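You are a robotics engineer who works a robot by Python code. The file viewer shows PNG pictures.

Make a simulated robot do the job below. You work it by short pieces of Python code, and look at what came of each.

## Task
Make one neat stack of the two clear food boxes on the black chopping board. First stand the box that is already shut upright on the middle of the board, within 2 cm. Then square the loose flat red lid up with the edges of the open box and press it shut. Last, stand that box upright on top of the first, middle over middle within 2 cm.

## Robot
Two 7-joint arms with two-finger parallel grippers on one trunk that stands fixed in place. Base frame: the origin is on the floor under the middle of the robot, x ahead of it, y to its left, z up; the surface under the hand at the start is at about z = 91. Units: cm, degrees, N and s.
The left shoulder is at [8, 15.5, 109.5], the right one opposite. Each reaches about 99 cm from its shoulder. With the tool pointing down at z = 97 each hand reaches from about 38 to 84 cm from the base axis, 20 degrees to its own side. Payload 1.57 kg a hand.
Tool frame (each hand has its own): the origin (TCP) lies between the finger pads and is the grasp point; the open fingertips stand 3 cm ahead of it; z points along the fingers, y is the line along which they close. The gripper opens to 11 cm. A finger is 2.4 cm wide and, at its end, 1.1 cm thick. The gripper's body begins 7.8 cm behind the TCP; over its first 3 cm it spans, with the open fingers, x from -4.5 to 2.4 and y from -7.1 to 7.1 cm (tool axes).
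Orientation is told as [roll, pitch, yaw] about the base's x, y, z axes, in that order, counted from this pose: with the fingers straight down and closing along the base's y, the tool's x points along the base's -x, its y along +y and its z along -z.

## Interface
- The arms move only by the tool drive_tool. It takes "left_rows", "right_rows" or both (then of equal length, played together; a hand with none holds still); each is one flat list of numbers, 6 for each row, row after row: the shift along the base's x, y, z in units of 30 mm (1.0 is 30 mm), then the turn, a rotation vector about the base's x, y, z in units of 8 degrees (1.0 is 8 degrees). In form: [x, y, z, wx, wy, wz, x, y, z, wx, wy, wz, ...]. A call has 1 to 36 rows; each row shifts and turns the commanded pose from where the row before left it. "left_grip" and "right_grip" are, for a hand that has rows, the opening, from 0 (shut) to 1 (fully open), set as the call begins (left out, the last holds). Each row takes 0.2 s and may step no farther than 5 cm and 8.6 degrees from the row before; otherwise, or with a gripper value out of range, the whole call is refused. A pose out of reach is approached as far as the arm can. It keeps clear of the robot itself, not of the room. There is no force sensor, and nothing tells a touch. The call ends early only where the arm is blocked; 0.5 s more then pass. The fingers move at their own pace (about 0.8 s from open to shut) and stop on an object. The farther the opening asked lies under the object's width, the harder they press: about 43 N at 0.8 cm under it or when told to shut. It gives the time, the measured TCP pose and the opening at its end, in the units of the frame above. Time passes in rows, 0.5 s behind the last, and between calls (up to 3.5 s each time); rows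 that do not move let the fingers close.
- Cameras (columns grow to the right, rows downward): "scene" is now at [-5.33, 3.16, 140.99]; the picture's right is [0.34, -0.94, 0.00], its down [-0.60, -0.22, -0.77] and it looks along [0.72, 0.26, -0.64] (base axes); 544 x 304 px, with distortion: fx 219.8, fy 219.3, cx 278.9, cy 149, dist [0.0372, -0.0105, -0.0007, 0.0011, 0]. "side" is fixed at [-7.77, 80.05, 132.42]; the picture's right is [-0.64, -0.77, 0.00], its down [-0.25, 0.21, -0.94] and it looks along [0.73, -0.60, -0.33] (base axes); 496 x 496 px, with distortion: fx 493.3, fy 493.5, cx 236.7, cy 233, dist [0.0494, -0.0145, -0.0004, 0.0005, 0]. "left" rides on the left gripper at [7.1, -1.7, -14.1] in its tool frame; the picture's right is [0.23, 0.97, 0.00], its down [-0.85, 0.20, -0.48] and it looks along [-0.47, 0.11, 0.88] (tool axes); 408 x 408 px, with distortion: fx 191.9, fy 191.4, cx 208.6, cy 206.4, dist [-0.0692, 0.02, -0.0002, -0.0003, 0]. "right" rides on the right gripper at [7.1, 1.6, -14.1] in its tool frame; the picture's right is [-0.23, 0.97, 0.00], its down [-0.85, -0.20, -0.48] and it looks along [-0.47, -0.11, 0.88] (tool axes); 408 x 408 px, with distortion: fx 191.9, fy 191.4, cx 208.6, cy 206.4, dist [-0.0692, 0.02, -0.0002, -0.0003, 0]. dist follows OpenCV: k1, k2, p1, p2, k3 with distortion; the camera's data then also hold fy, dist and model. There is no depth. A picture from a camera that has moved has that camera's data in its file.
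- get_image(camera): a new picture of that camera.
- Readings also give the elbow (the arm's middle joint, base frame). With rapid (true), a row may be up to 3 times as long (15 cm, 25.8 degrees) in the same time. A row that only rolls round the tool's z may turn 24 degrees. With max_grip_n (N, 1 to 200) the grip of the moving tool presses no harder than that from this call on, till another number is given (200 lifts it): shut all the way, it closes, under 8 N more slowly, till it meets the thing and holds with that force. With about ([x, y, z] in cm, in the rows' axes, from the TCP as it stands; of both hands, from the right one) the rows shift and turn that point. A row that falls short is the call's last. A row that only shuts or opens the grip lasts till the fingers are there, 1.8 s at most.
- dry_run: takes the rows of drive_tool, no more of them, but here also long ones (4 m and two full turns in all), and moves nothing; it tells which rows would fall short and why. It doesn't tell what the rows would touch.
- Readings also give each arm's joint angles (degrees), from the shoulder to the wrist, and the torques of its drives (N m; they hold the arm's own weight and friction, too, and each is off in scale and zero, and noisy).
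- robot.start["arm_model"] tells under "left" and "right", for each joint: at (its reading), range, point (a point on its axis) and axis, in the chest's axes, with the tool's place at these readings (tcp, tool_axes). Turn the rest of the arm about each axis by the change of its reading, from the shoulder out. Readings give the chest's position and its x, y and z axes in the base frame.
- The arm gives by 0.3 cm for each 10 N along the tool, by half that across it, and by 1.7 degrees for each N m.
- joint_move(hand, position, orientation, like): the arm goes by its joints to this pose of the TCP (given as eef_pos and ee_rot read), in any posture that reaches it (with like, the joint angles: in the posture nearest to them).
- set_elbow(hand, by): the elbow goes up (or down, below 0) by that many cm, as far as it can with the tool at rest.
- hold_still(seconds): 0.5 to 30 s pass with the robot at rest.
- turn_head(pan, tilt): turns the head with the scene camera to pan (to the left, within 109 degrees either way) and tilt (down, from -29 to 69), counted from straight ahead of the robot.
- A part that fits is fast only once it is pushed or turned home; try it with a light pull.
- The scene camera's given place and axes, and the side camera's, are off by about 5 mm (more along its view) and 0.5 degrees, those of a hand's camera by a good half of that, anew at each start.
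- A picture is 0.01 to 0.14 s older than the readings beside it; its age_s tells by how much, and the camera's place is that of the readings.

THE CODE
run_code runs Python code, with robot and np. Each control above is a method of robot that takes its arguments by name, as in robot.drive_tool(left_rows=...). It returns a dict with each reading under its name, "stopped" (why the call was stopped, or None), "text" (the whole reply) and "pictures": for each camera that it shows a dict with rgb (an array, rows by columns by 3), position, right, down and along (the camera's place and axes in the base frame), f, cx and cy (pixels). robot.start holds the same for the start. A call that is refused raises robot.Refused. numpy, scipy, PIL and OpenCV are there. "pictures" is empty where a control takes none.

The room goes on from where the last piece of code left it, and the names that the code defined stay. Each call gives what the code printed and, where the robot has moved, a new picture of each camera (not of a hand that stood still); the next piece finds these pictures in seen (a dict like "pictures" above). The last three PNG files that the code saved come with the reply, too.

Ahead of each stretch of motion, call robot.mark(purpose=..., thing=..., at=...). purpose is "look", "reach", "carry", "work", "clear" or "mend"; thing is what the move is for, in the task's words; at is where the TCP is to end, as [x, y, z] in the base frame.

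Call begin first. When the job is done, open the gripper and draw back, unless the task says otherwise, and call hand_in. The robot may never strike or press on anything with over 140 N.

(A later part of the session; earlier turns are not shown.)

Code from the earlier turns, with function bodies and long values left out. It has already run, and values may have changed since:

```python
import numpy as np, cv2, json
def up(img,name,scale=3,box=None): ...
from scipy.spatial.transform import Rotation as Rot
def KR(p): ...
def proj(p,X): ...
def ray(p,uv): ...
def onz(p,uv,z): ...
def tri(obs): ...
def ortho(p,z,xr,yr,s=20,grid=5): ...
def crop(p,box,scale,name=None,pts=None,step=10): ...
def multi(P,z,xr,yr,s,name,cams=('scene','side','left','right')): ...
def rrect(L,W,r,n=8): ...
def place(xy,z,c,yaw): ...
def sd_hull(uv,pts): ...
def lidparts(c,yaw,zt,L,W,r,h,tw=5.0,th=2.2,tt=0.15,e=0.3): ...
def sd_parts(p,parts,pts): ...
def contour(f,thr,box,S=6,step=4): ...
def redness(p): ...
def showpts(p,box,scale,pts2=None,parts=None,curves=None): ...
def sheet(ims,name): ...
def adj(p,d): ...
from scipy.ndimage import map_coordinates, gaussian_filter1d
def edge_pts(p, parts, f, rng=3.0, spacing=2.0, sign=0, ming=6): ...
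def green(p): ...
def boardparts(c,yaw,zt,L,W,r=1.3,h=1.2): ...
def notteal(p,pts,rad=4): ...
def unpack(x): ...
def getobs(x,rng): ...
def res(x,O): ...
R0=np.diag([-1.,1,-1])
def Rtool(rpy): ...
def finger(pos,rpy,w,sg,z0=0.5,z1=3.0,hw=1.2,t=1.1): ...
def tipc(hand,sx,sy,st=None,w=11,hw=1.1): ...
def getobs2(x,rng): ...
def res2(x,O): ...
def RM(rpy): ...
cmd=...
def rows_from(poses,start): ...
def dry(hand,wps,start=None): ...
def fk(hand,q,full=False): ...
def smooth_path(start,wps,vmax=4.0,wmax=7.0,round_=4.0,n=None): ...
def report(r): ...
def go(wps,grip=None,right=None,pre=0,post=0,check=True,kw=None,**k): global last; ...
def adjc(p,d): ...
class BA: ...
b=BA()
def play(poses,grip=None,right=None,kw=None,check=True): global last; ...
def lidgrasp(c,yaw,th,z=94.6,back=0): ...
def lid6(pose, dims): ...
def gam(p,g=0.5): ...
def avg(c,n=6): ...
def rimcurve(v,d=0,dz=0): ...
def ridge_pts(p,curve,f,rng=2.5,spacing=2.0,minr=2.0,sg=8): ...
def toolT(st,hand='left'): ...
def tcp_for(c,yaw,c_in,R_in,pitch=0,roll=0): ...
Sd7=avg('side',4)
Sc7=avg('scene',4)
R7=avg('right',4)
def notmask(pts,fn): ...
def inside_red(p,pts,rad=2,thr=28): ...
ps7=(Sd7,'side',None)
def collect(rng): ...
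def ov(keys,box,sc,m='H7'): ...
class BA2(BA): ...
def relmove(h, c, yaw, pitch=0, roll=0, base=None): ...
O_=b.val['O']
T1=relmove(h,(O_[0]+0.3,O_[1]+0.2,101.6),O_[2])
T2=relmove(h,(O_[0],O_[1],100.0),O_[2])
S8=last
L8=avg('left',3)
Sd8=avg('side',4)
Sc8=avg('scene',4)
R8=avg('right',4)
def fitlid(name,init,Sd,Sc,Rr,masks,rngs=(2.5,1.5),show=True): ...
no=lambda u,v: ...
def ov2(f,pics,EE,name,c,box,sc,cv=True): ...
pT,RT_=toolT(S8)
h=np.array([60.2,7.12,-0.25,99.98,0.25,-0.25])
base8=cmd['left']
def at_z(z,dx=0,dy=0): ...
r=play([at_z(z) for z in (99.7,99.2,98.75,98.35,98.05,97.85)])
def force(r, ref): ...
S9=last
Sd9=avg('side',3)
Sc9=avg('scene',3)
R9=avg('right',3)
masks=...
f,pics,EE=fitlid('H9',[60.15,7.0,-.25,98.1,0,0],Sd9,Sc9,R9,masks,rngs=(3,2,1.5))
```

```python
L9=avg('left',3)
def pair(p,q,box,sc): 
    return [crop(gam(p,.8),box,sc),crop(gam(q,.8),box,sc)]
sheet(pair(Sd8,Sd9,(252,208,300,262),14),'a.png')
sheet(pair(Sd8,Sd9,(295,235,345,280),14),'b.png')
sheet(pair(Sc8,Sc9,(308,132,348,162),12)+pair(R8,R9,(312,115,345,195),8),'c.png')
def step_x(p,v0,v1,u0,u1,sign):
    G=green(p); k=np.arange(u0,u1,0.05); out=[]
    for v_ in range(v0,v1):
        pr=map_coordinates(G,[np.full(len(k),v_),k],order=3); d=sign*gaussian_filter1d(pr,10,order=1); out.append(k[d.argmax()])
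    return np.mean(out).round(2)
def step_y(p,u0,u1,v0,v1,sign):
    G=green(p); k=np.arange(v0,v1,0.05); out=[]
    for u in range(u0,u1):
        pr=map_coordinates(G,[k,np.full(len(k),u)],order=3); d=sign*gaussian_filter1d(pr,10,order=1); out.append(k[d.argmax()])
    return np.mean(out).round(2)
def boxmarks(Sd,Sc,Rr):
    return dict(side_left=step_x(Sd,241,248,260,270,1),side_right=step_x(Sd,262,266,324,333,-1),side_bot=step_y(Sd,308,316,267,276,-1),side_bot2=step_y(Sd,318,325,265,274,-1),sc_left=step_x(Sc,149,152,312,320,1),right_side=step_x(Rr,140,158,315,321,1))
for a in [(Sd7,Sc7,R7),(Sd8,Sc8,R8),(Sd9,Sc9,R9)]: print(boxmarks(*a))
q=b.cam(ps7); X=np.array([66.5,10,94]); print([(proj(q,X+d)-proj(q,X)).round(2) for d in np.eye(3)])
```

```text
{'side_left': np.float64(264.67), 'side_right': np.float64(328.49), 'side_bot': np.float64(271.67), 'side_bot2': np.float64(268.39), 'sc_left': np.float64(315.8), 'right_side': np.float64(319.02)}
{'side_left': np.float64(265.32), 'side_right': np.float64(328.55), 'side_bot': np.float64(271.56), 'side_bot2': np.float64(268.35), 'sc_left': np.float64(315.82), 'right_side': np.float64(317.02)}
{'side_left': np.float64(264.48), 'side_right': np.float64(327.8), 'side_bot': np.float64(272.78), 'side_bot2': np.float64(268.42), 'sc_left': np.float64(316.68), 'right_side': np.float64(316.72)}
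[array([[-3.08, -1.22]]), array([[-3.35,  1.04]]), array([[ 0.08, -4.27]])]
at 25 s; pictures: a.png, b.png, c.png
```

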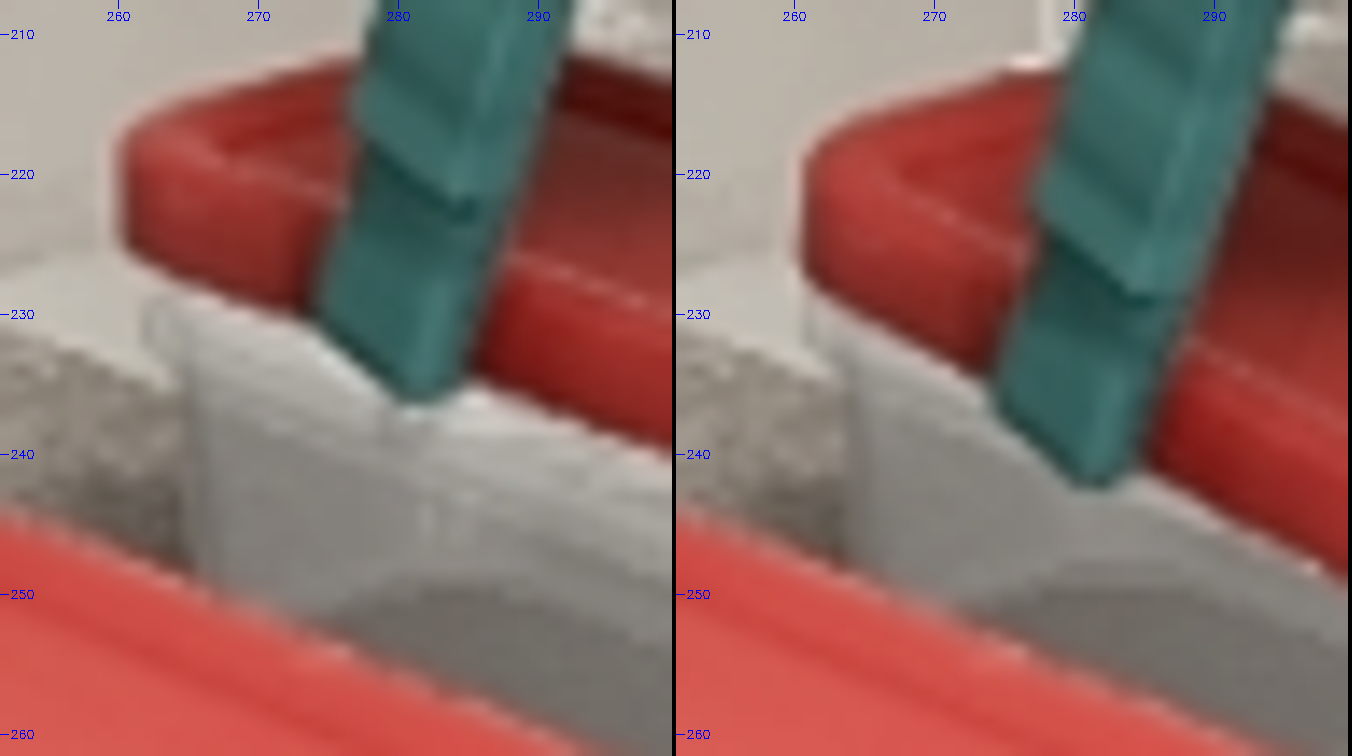

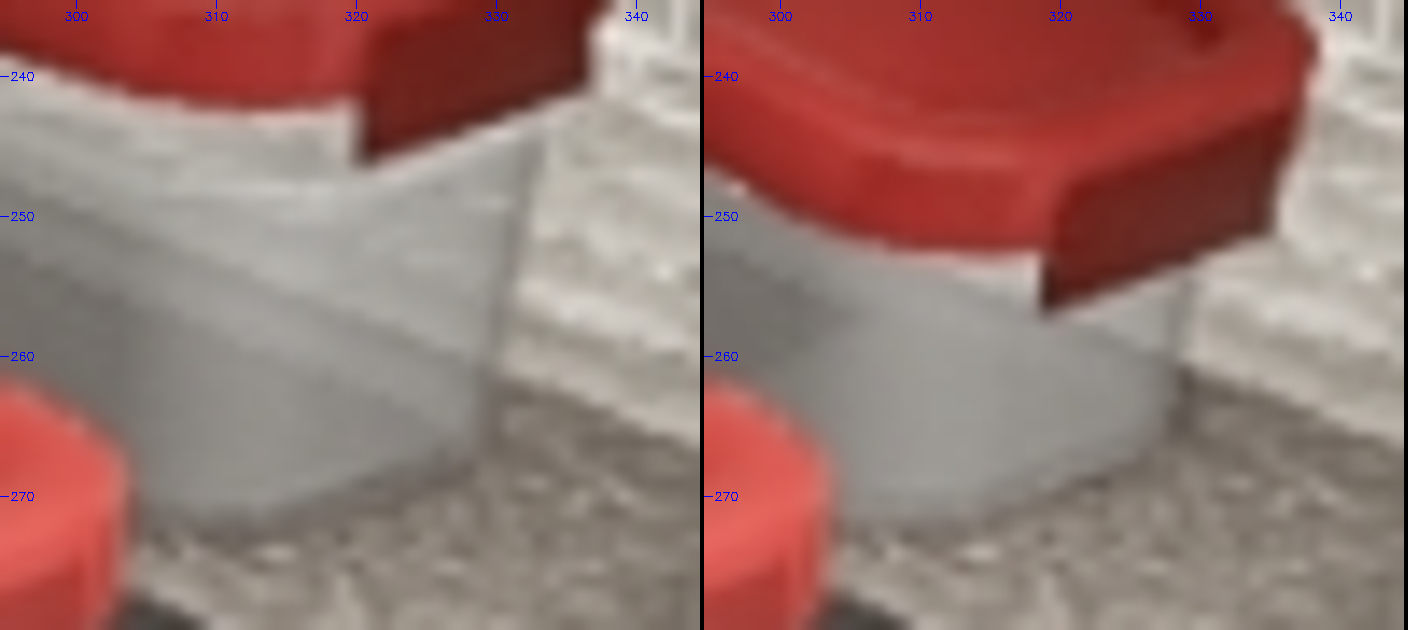

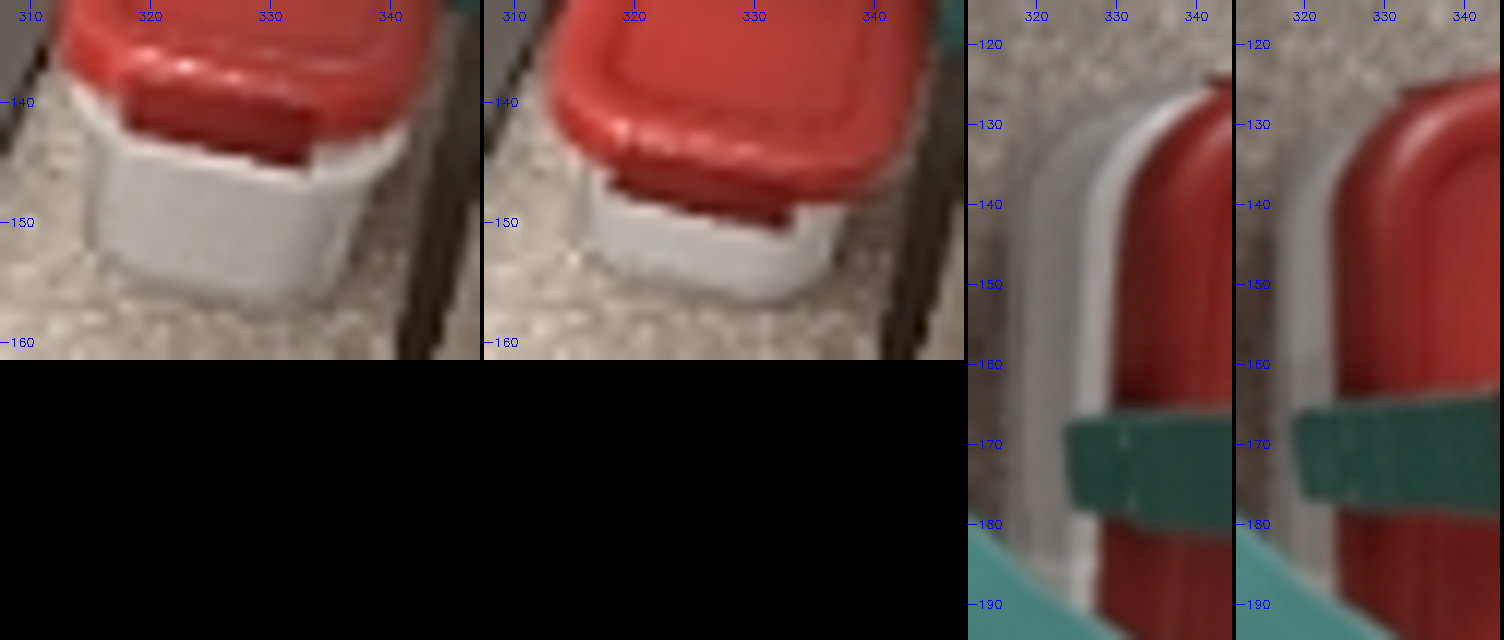

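```python
Sd9=avg('side',10); Sc9=avg('scene',10); R9=avg('right',10)
def stretch(p,box,lo=2,hi=98):
    g=p['rgb'][...,1].astype(float); sub=g[box[1]:box[3],box[0]:box[2]]; m=redness(p)[box[1]:box[3],box[0]:box[2]]<25
    a,c=np.percentile(sub[m],[lo,hi]); q=dict(p); q['rgb']=np.repeat((np.clip((g-a)/(c-a),0,1)*255).astype(np.uint8)[...,None],3,2); return q
def gridcrop(p,box,sc,step=5):
    im=crop(stretch(p,box),box,sc,step=step)
    for u in range((box[0]//step+1)*step,box[2],step):
        for v_ in range((box[1]//step+1)*step,box[3],step):
            cv2.circle(im,(int((u-box[0]+.5)*sc),int((v_-box[1]+.5)*sc)),2,(255,0,0),-1)
    return im
sheet([gridcrop(p,(300,248,337,280),20) for p in (Sd8,Sd9)],'a.png')
sheet([gridcrop(p,(256,220,293,256),20) for p in (Sd8,Sd9)],'b.png')
sheet([gridcrop(p,(310,138,343,162),22) for p in (Sc8,Sc9)],'c.png')
print(Sc8['position'],Sc9['position'],Sc8['along'],Sc9['along'],R8['position'],R9['position'])
```

```text
[ -5.31   2.98 141.  ] [ -5.41   2.97 141.  ] [ 0.7244  0.2638 -0.6369] [ 0.7249  0.2638 -0.6363] [ 43.1  -18.46 134.78] [ 43.14 -18.47 134.76]
at 25 s; pictures: a.png, b.png, c.png
```

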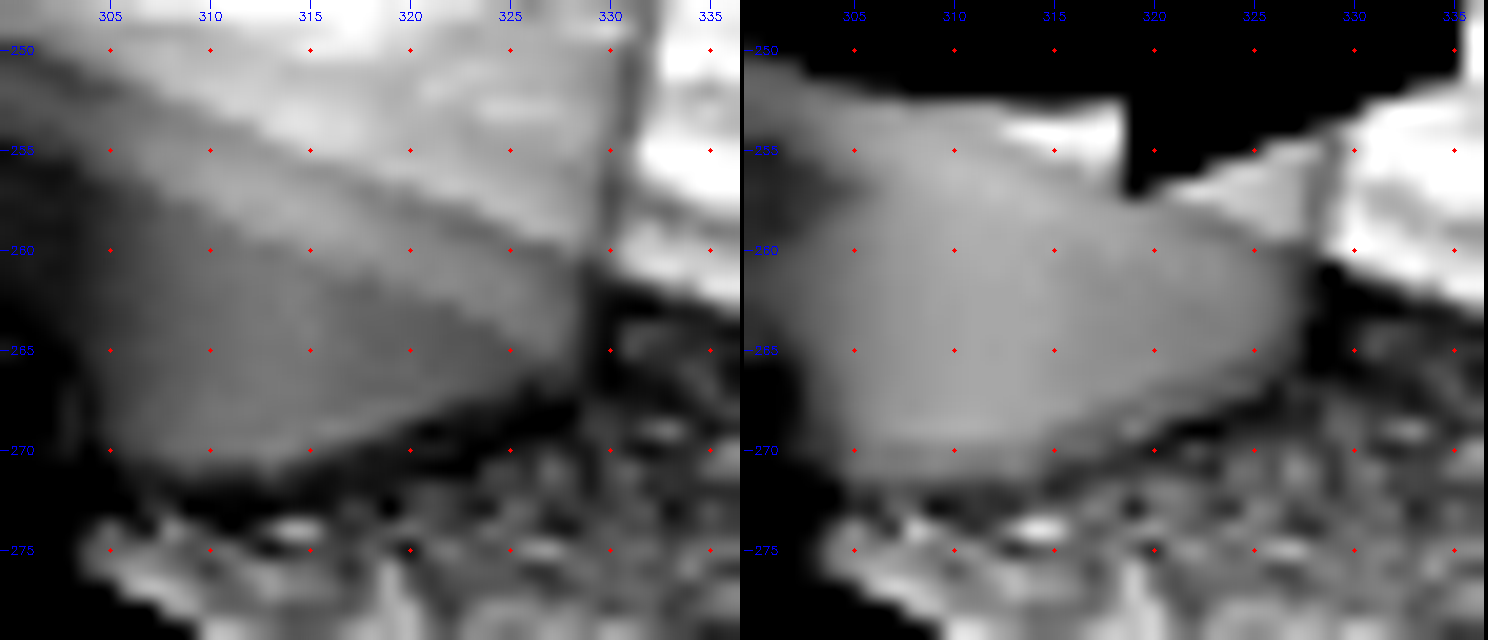

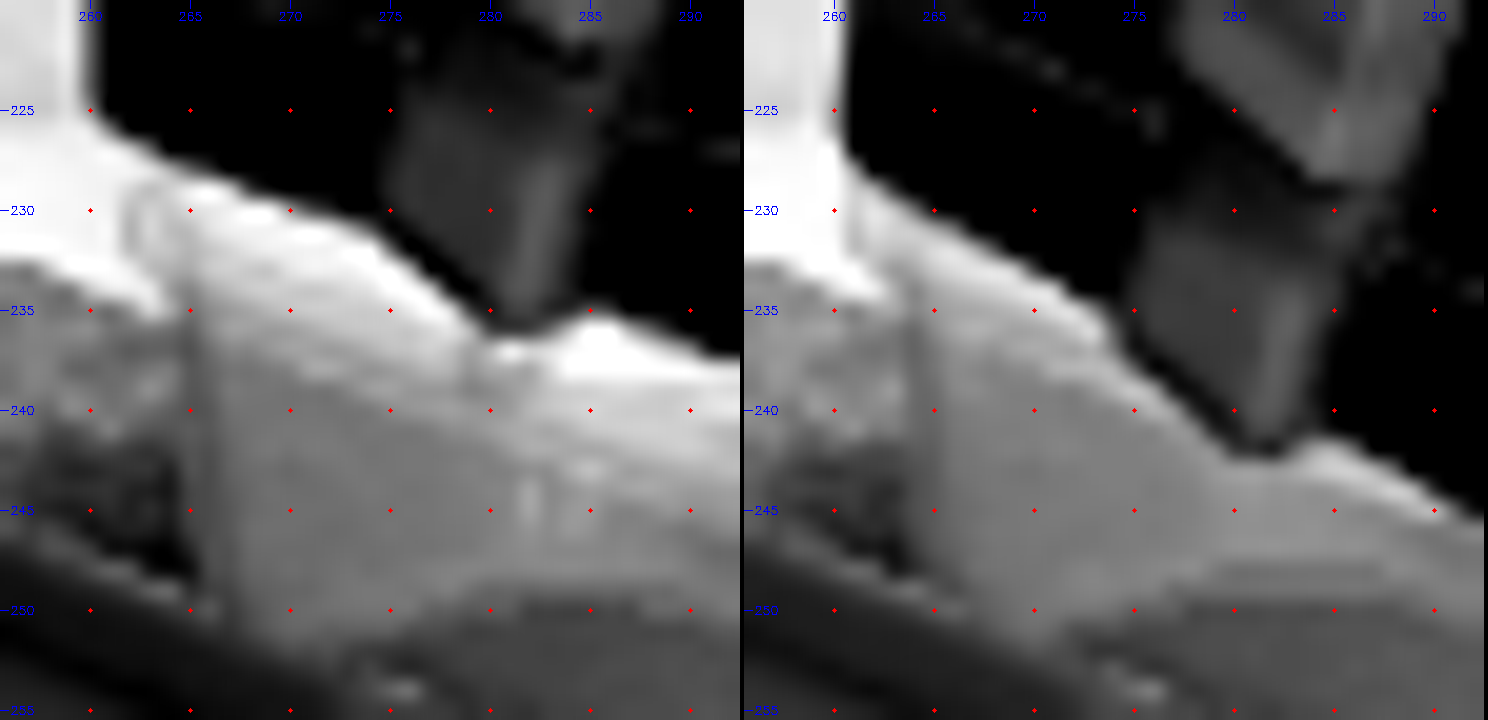

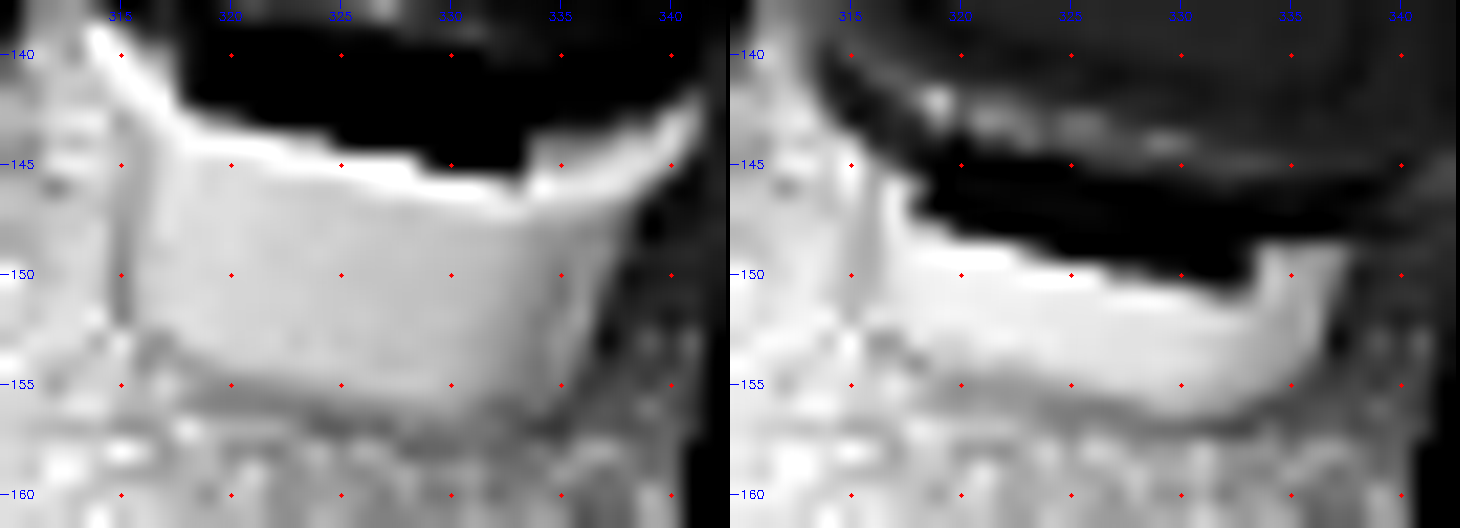

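```python
h9=b.val['H9'].copy(); pT,RT_=toolT(S9)
c_in=RT_.T@(np.array([h9[0],h9[1],h9[3]])-pT); print(c_in)
R_in=RT_.T@RM((h9[5],h9[4],h9[2])).as_matrix(); print(Rot.from_matrix(R0@R_in).as_euler('xyz',degrees=True))
c_in=np.array([c_in[0],0.0,c_in[2]]); R_in=R0@RM((0.3,12.9,0)).as_matrix()
OFFP=np.array([0.16,0.03,0.06]); OFFR=RM((-0.2,-0.05,-0.25))
def lidcmd(c,pitch,yaw=-0.1):
    p,R=tcp_for(c,yaw,c_in,R_in,pitch=pitch); return p+OFFP,OFFR*R
def about_near(xn,zn,pitch,y=6.97):
    # (xn,zn): the lid's inner near edge, 0.7 under its top
    d=RM((0,pitch,0)).apply([8.08,0,0.7]); return lidcmd((xn+d[0],y,zn+d[2]),pitch)
d=RM((0,-7,0)).apply([8.08,0,0.7]); xn,zn=h9[0]-d[0],h9[3]-d[2]; print(xn,zn)
path=[about_near(xn,zn-0.15,-6.5),about_near(xn,zn+0.15,-7.2),about_near(xn+0.05,zn+0.22,-7.2),about_near(xn+0.3,zn+0.25,-7.0),about_near(xn+0.48,zn+0.28,-6.8)]
path+=[about_near(xn+0.52,zn+0.3,a) for a in (-6.0,-4.8,-3.4,-2.0,-0.8)]+[about_near(xn+0.48,zn+0.3,0)]
print(cmd['left'][0].round(2))
for p,R in path: print(p.round(2),R.as_euler('xyz',degrees=True).round(1))
robot.mark(purpose='mend',thing='the loose flat red lid',at=[float(a) for a in (path[-1][0]-OFFP).round(1)])
r=play(path)
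print('force of the hand',force(r,S8))
S10=last; Sd10=avg('side',4); Sc10=avg('scene',4); R10=avg('right',4)
f,pics,EE=fitlid('H10',[60.8,7.0,-.1,98.2,-2,0],Sd10,Sc10,R10,masks,rngs=(4,3,2,1.5))
sheet([ov2(f,pics,EE,'H10','side',(250,200,350,285),9,0),ov2(f,pics,EE,'H10','scene',(302,100,360,162),10,0)],'a.png')
```

```text
[-0.24995546 -0.08330152  1.45141438]
[-0.27032258 12.79916995  0.03620073]
52.40226151712965 96.94985681867922
[59.62  7.07 99.27]
[59.79  7.01 99.76] [ -0.5 -19.4  -0.2]
[ 59.76   7.01 100.14] [ -0.5 -20.1  -0.2]
[ 59.81   7.01 100.21] [ -0.5 -20.1  -0.2]
[ 60.07   7.01 100.22] [ -0.5 -19.9  -0.2]
[ 60.26   7.01 100.22] [ -0.5 -19.7  -0.2]
[ 60.34   7.01 100.14] [ -0.5 -18.9  -0.2]
[60.4   7.01 99.99] [ -0.5 -17.7  -0.2]
[60.46  7.01 99.81] [ -0.5 -16.3  -0.2]
[60.52  7.01 99.63] [ -0.5 -14.9  -0.2]
[60.57  7.01 99.47] [ -0.5 -13.7  -0.2]
[60.55  7.01 99.37] [ -0.5 -12.9  -0.2]
left [60.49, 7.03, 99.28] [-0.3, -12.9, -0.1] w 9.69 | cmd [60.55  7.01 99.37] [ -0.5 -12.9  -0.2]
right [50.08, -20.23, 120.55] [0.0, 0.1, -0.1] w 10.99 | cmd [ 50.  -20.  120.6] [0. 0. 0.]
t 27.5 stopped None q [1.8, 26.3, 18.2, 109.2, -31.9, 39.1, 36.7] tau [-4.3, -18.3, 2.8, -7.07, -0.16, -0.55, 0.01] elbow [28.86, 20.33, 142.55]
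force of the hand [-1.7 -0.7  3.9]
H10 [61.02  6.89 -0.35 98.   -0.29 -0.28] +- [0.02 0.03 0.34 0.02 0.2  0.31]
side None H10 65 0.14 | scene None H10 24 0.17 | right p4r H10 50 0.24 | 
[]
at 27 s; pictures: scene, left, side, a.png
```

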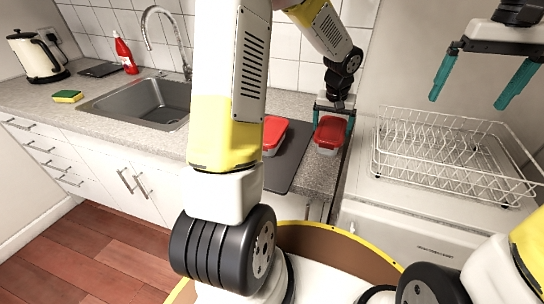

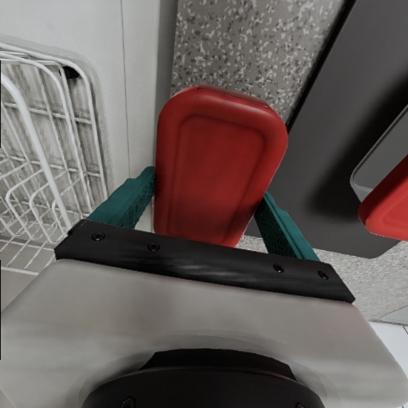

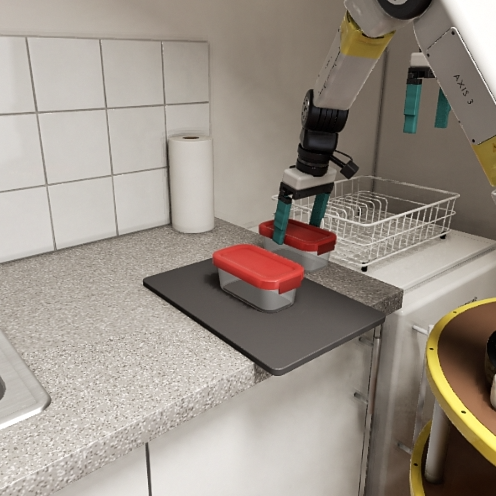

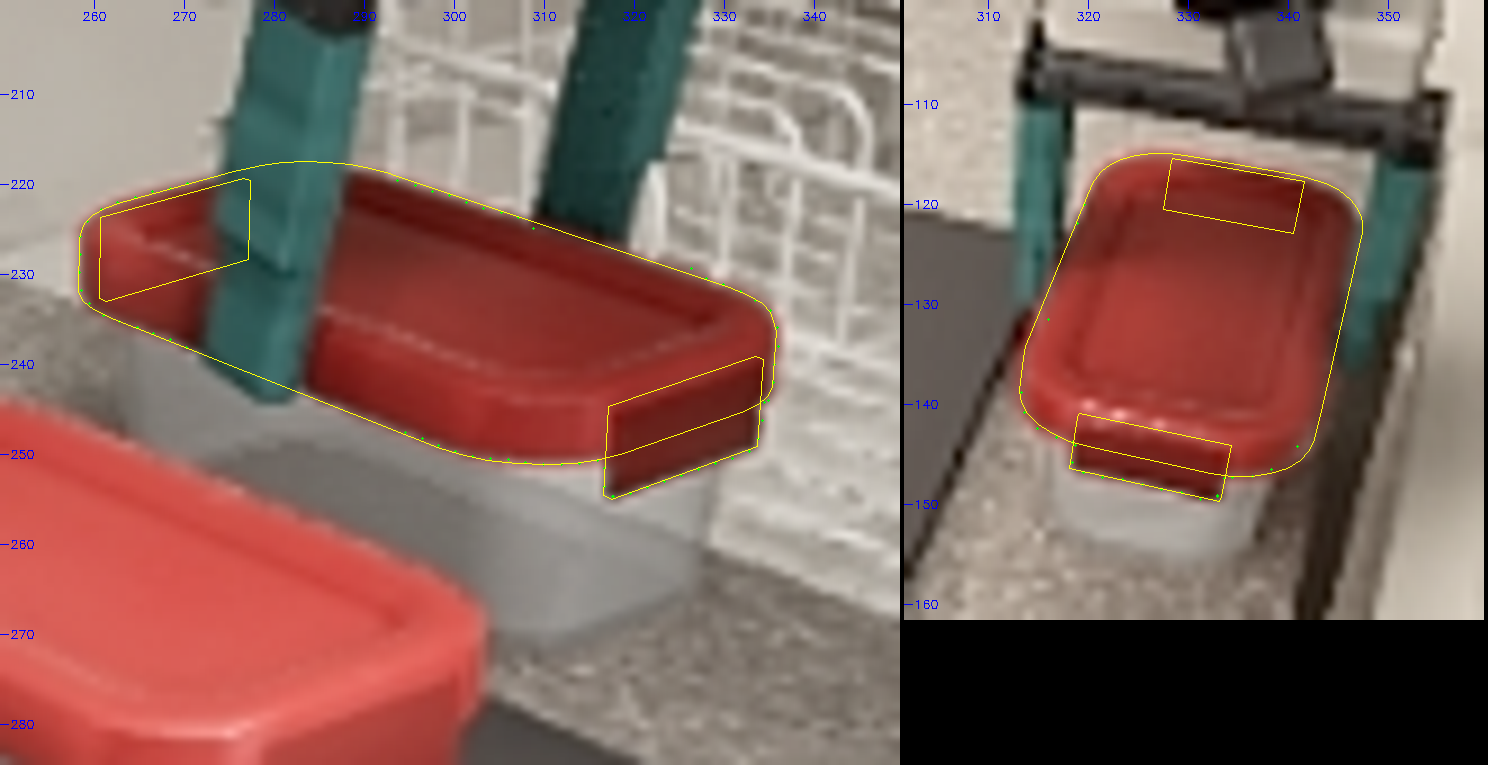

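```python
Sd10=avg('side',8)
sheet([gridcrop(p,(300,248,337,280),20) for p in (Sd8,Sd10)],'a.png')
sheet([gridcrop(p,(256,220,293,256),20) for p in (Sd8,Sd10)],'b.png')
sheet([gridcrop(p,(310,138,343,162),22) for p in (Sc8,Sc10)],'c.png')
for p in (Sd8,Sd9,Sd10): print(step_x(p,254,259,325,335,1),step_x(p,243,248,260,270,1))
```

```text
332.54 264.73
329.94 264.04
329.13 263.59
at 27 s; pictures: a.png, b.png, c.png
```

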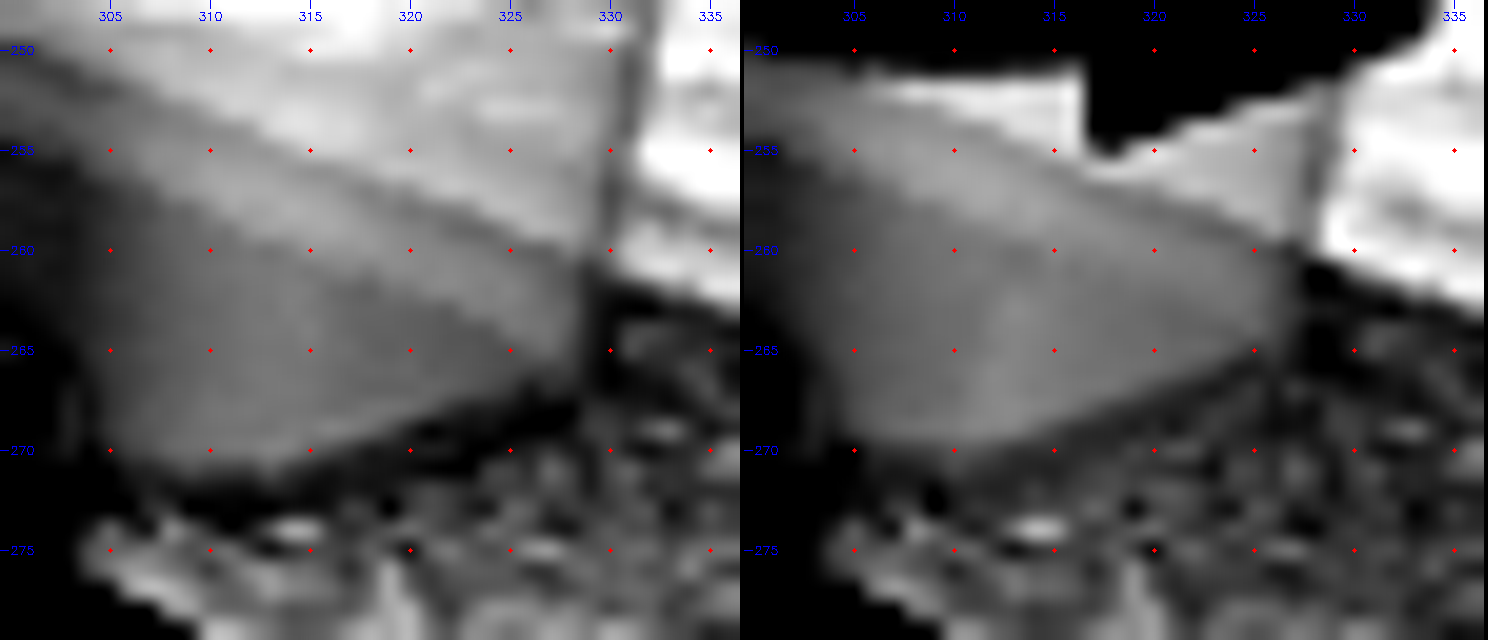

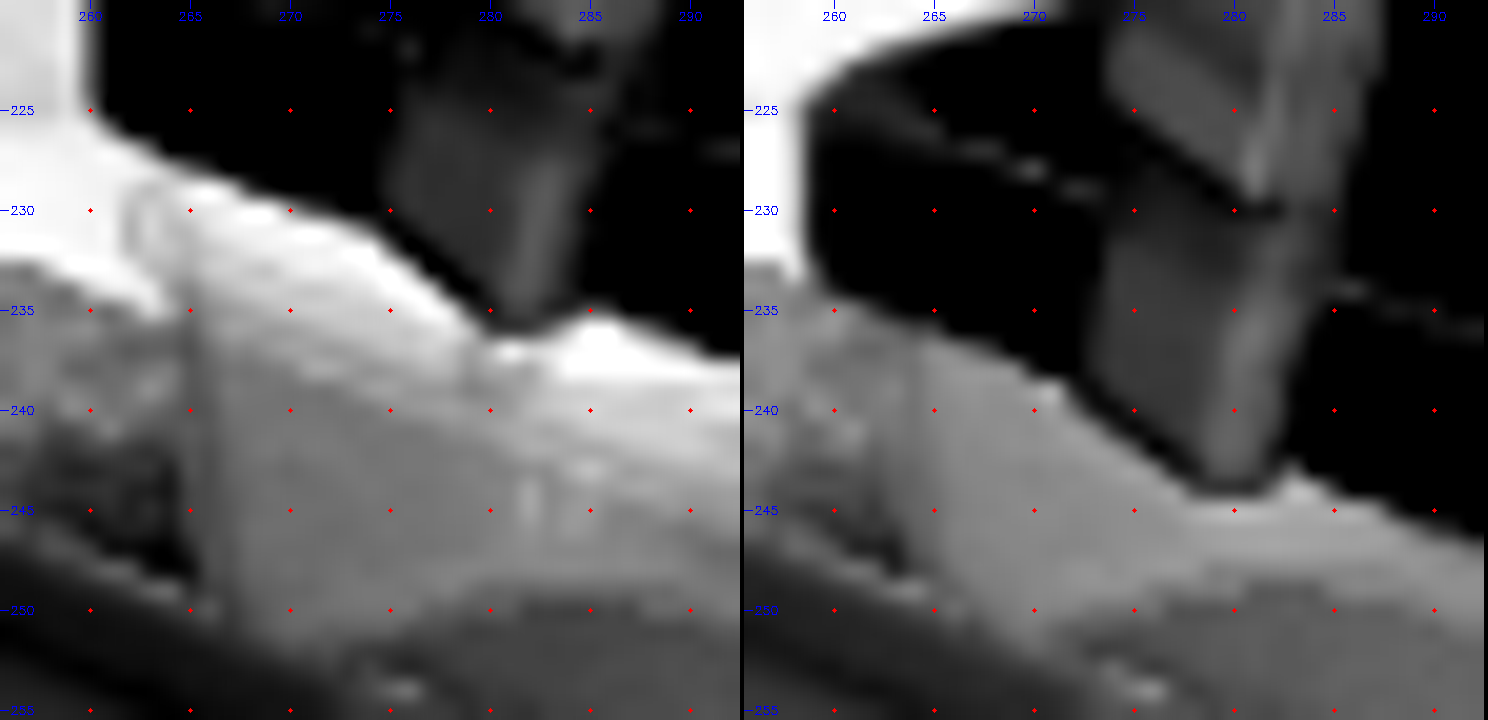

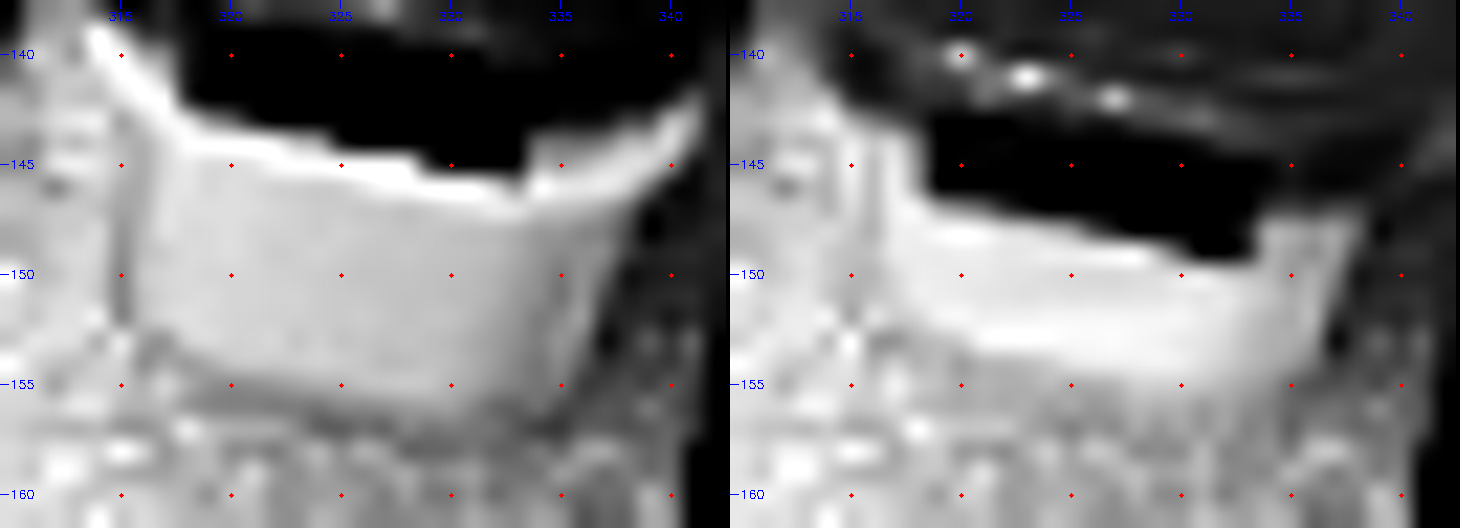

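```python
p10,R10c=cmd['left']
robot.mark(purpose='work',thing='the loose flat red lid',at=[60.3,7.0,99.0])
path=[(p10+np.array([dx,0,dz]),R10c) for dx,dz in [(-0.08,-0.12),(-0.12,-0.35),(-0.15,-0.65),(-0.18,-0.95),(-0.2,-1.25),(-0.22,-1.45)]]
r=play(path)
print('force of the hand',force(r,S10),force(r,S8))
S11=last; Sd11=avg('side',4); Sc11=avg('scene',4); R11=avg('right',4); L11=avg('left',2)
f,pics,EE=fitlid('H11',[60.8,7.0,-.1,97.8,0,0],Sd11,Sc11,R11,masks,rngs=(3,2,1.5))
sheet([ov2(f,pics,EE,'H11','side',(250,200,350,285),9,0),ov2(f,pics,EE,'H11','scene',(302,100,360,162),10,0)],'a.png')
```

```text
left [60.2, 6.91, 99.12] [-0.2, -13.0, -0.1] w 9.69 | cmd [60.33  7.01 97.92] [ -0.5 -12.9  -0.2]
right [50.04, -20.23, 120.56] [0.0, 0.1, -0.1] w 10.99 | cmd [ 50.  -20.  120.6] [0. 0. 0.]
t 29.0 stopped None q [1.4, 26.5, 17.8, 109.4, -32.3, 38.6, 37.1] tau [-3.29, -3.18, 0.57, 1.51, 0.72, -0.06, 0.01] elbow [29.14, 20.42, 142.43]
force of the hand [  2.   -2.9 -29.5] [  0.2  -3.7 -25.6]
H11 [ 6.088e+01  6.810e+00 -2.300e-01  9.772e+01 -4.100e-01 -8.000e-02] +- [0.02 0.03 0.35 0.02 0.2  0.29]
side None H11 66 0.13 | scene None H11 28 0.16 | right p4r H11 52 0.23 | 
[]
at 29 s; pictures: scene, side, a.png
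```

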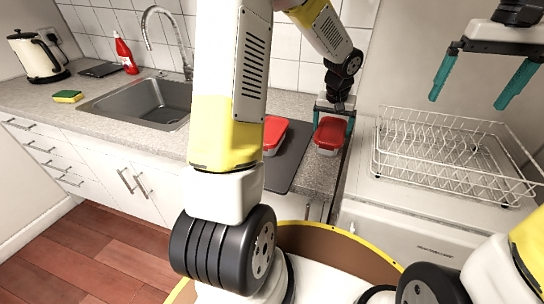

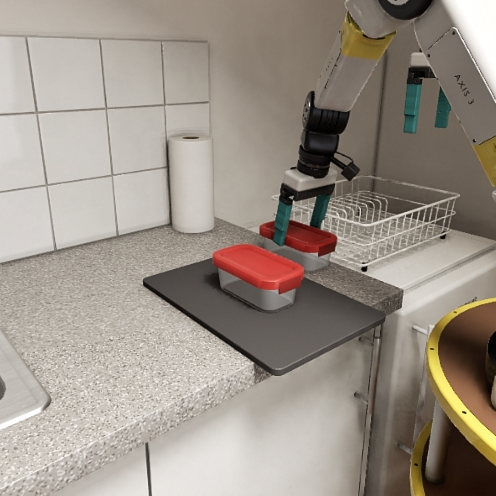

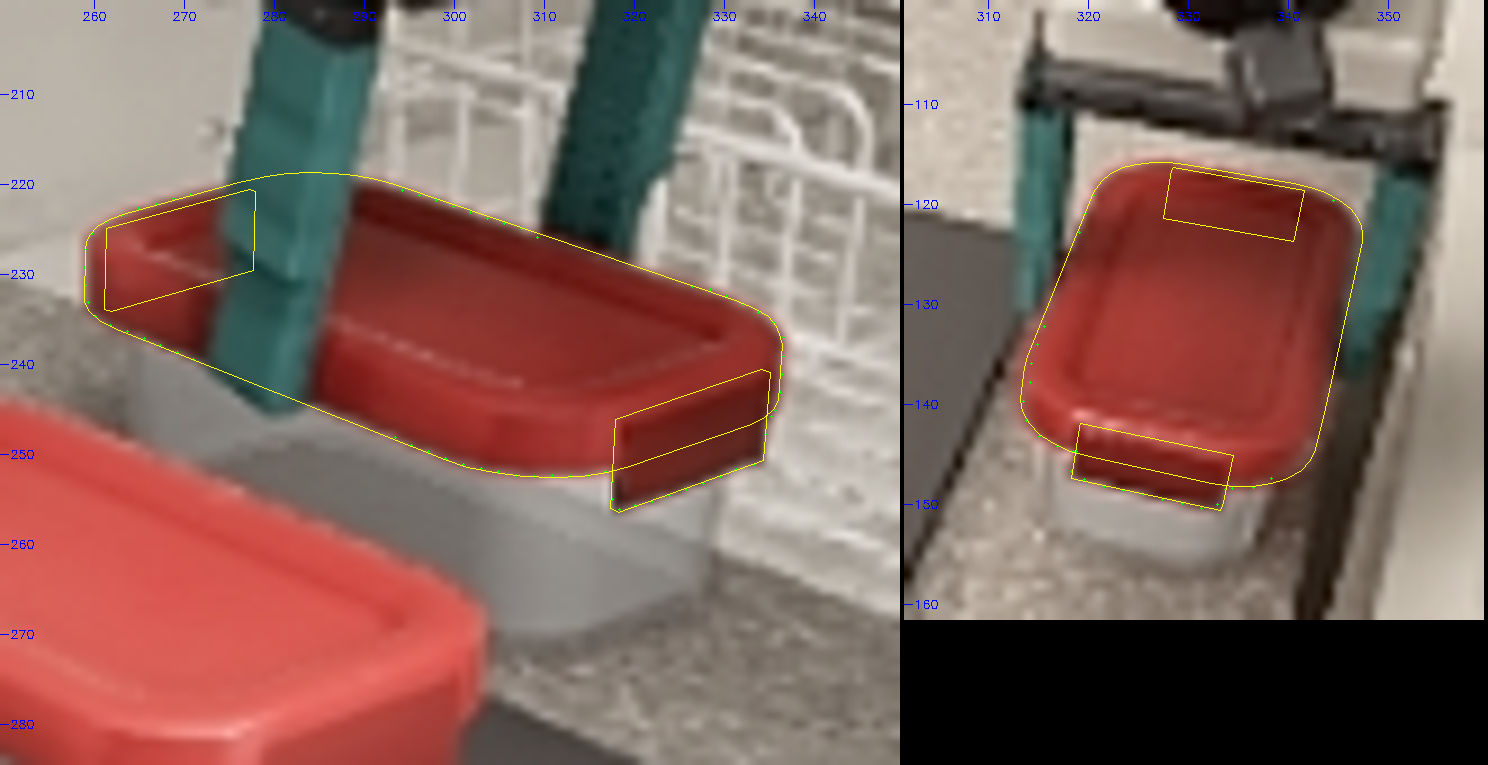

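```python
p11,R11c=cmd['left']
robot.mark(purpose='work',thing='the loose flat red lid',at=[60.2,6.95,100.7])
path=[(p11+np.array([0.05*min(1,dz),-0.03*min(1,dz),dz]),R11c) for dz in (0.4,1.0,1.5,2.0,2.5,2.85)]
r=play(path)
print('force of the hand',force(r,S10),force(r,S8))
S12=last; Sd12=avg('side',6); Sc12=avg('scene',4); R12=avg('right',4)
masks12=dict(masks); masks12['side']=lambda u,v:((u>270)&(u<293))|((u>306)&(u<326)&(v<232))
f,pics,EE=fitlid('H12',[60.85,6.9,-.1,99.35,0,0],Sd12,Sc12,R12,masks12,rngs=(3,2,1.5))
sheet([crop(gam(Sd11,.8),(250,200,345,285),8),crop(gam(Sd12,.8),(250,200,345,285),8)],'a.png')
sheet([crop(Sc11,(302,100,360,162),10),crop(Sc12,(302,100,360,162),10)],'b.png')
```

```text
left [60.33, 6.84, 100.84] [-0.3, -13.0, -0.1] w 9.69 | cmd [ 60.38   6.98 100.77] [ -0.5 -12.9  -0.2]
right [50.07, -20.23, 120.55] [0.0, 0.1, -0.1] w 10.99 | cmd [ 50.  -20.  120.6] [0. 0. 0.]
t 30.5 stopped None q [1.7, 25.0, 18.6, 108.6, -30.6, 40.8, 35.6] tau [-3.5, -17.75, 3.0, -7.47, -0.08, -0.47, 0.01] elbow [27.65, 20.29, 143.14]
force of the hand [ 1.4  0.2 -1.1] [-0.4 -0.5  2.7]
H12 [60.88  6.78 -0.31 99.43 -0.38 -0.22] +- [0.02 0.03 0.39 0.02 0.21 0.3 ]
side None H12 63 0.15 | scene None H12 22 0.17 | right p4r H12 49 0.28 | 
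[]
at 31 s; pictures: scene, left, side, a.png, b.png
```

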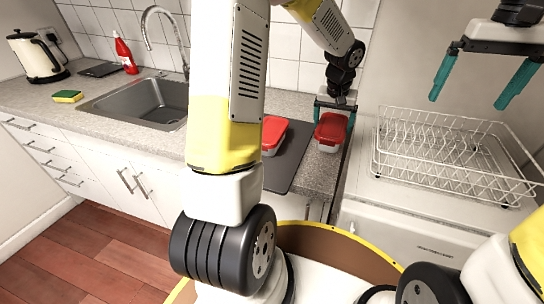

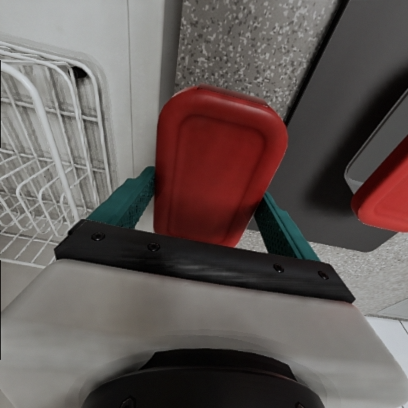

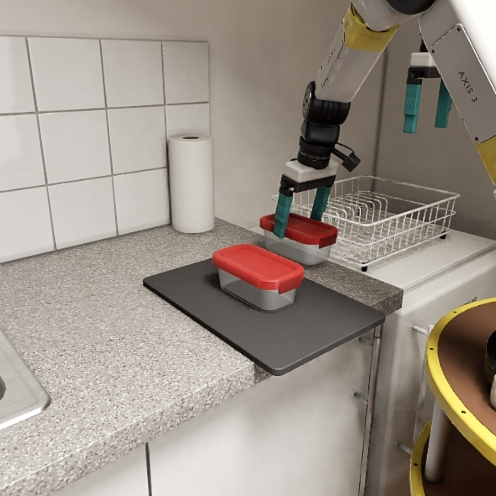

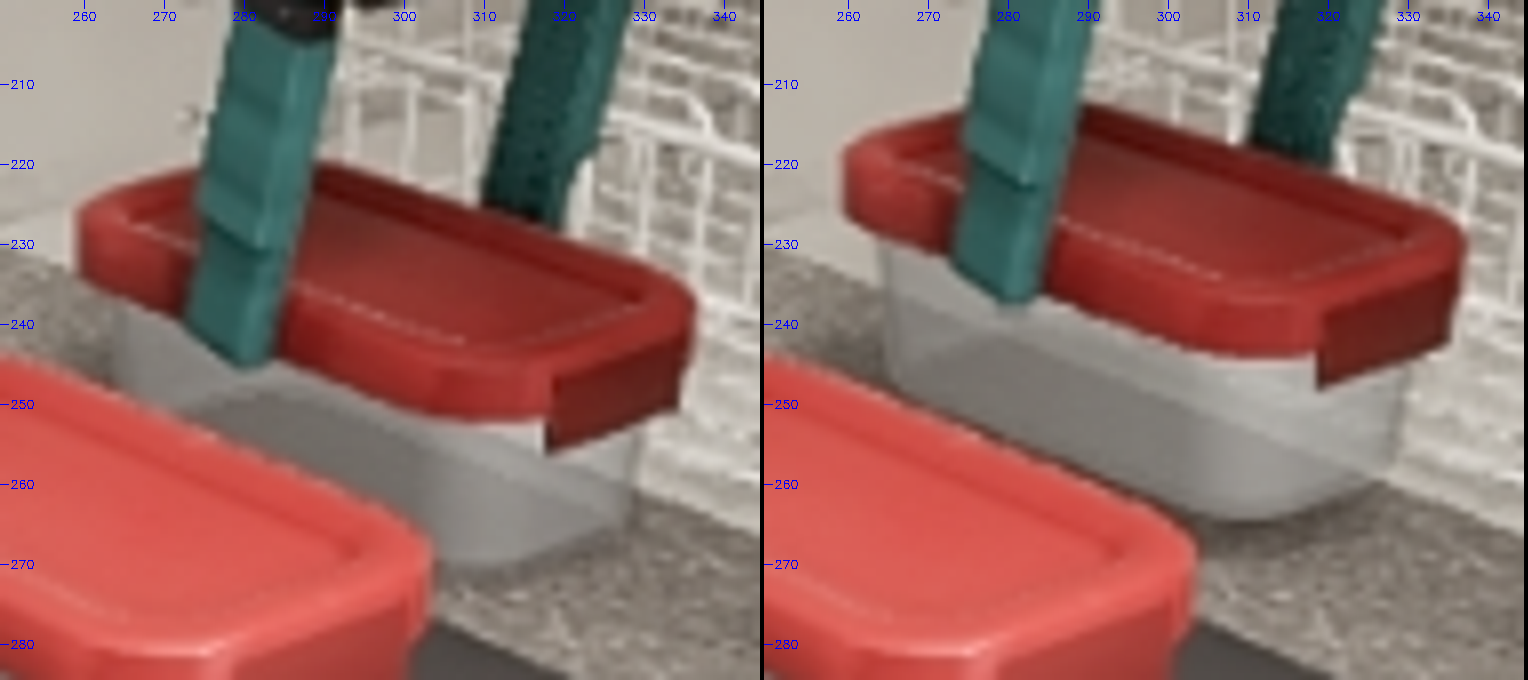

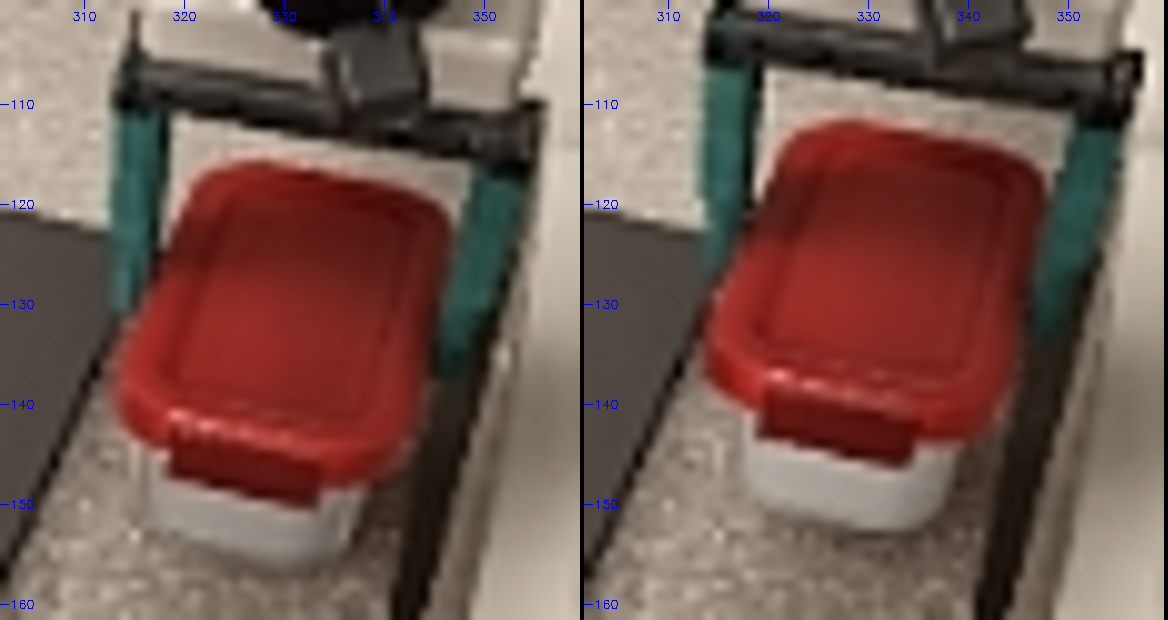

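```python
h12=b.val['H12'].copy(); h12[:2]=[60.85,6.82]; h12[4]=-0.3; h12[5]=-0.1; base12=cmd['left']
A2=b.val['A2']; print(A2)
tg=lambda x,y,z:relmove(h12,(x,y,z),-0.6,base=base12)
path=smooth_path(cmd['left'],[tg(60.3,8.0,108.8),tg(A2[0]+0.3,A2[1]-0.5,109.3),tg(A2[0],A2[1],106.9)],vmax=3.3,round_=4)
path+=[tg(A2[0],A2[1],z) for z in (106.4,106.05,105.85)]
for p,R in path: print(p.round(1),end=' ')
print()
robot.mark(purpose='carry',thing='the open box, now shut',at=[float(a) for a in path[-1][0].round(1)])
r=play(path)
S13=last; Sd13=avg('side',6); Sc13=avg('scene',4)
print('force',force(r,S12))
m13={'side':lambda u,v:((u>226)&(u<252))|((u>262)&(u<290)&(v<228))|((u<262)&(v>240)),'scene':lambda u,v:(u<262)|(v>134)}
f,pics,EE=fitlid('H13',[A2[0],A2[1],-.6,105.9,0,0],Sd13,None,None,m13,rngs=(3,2,1.5))
sheet([showpts(gam(f.cam(pics['side']),.8),(200,185,320,320),9,EE['side'],f.models['H13'](f.val))],'a.png')
```

```text
[52.07844578 26.29186673 -0.70023284 99.06930874]
[ 60.3   7.1 101.6] [ 60.2   7.4 103.9] [ 60.    7.8 107. ] [ 59.5   9.  109.2] [ 58.5  11.2 110.2] [ 57.2  14.1 110.3] [ 55.9  17.  110.4] [ 54.6  19.9 110.5] [ 53.3  22.9 110.6] [ 52.1  25.6 110.4] [ 51.7  26.3 108.9] [ 51.6  26.4 108.2] [ 51.6  26.4 107.7] [ 51.6  26.4 107.4] [ 51.6  26.4 107.2] 
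left [51.44, 26.44, 107.16] [-0.1, -12.4, -0.1] w 9.69 | cmd [ 51.62  26.45 107.19] [ -0.4 -12.6  -0.6]
right [50.07, -20.19, 120.55] [-0.1, 0.1, -0.1] w 10.99 | cmd [ 50.  -20.  120.6] [0. 0. 0.]
t 33.8 stopped None q [23.8, 5.3, 13.6, 117.8, -11.0, 43.5, -4.5] tau [-2.47, -12.9, 1.64, -7.65, -0.08, -0.63, 0.06] elbow [15.24, 23.88, 147.39]
force [  7.5   2.9 -10.7]
H13 [ 5.192e+01  2.642e+01 -5.000e-01  1.059e+02  2.900e-01  1.000e-02] +- [0.26 0.24 0.45 0.12 0.24 0.32]
side None H13 66 0.09 | 
[]
at 34 s; pictures: scene, left, side, a.png
```

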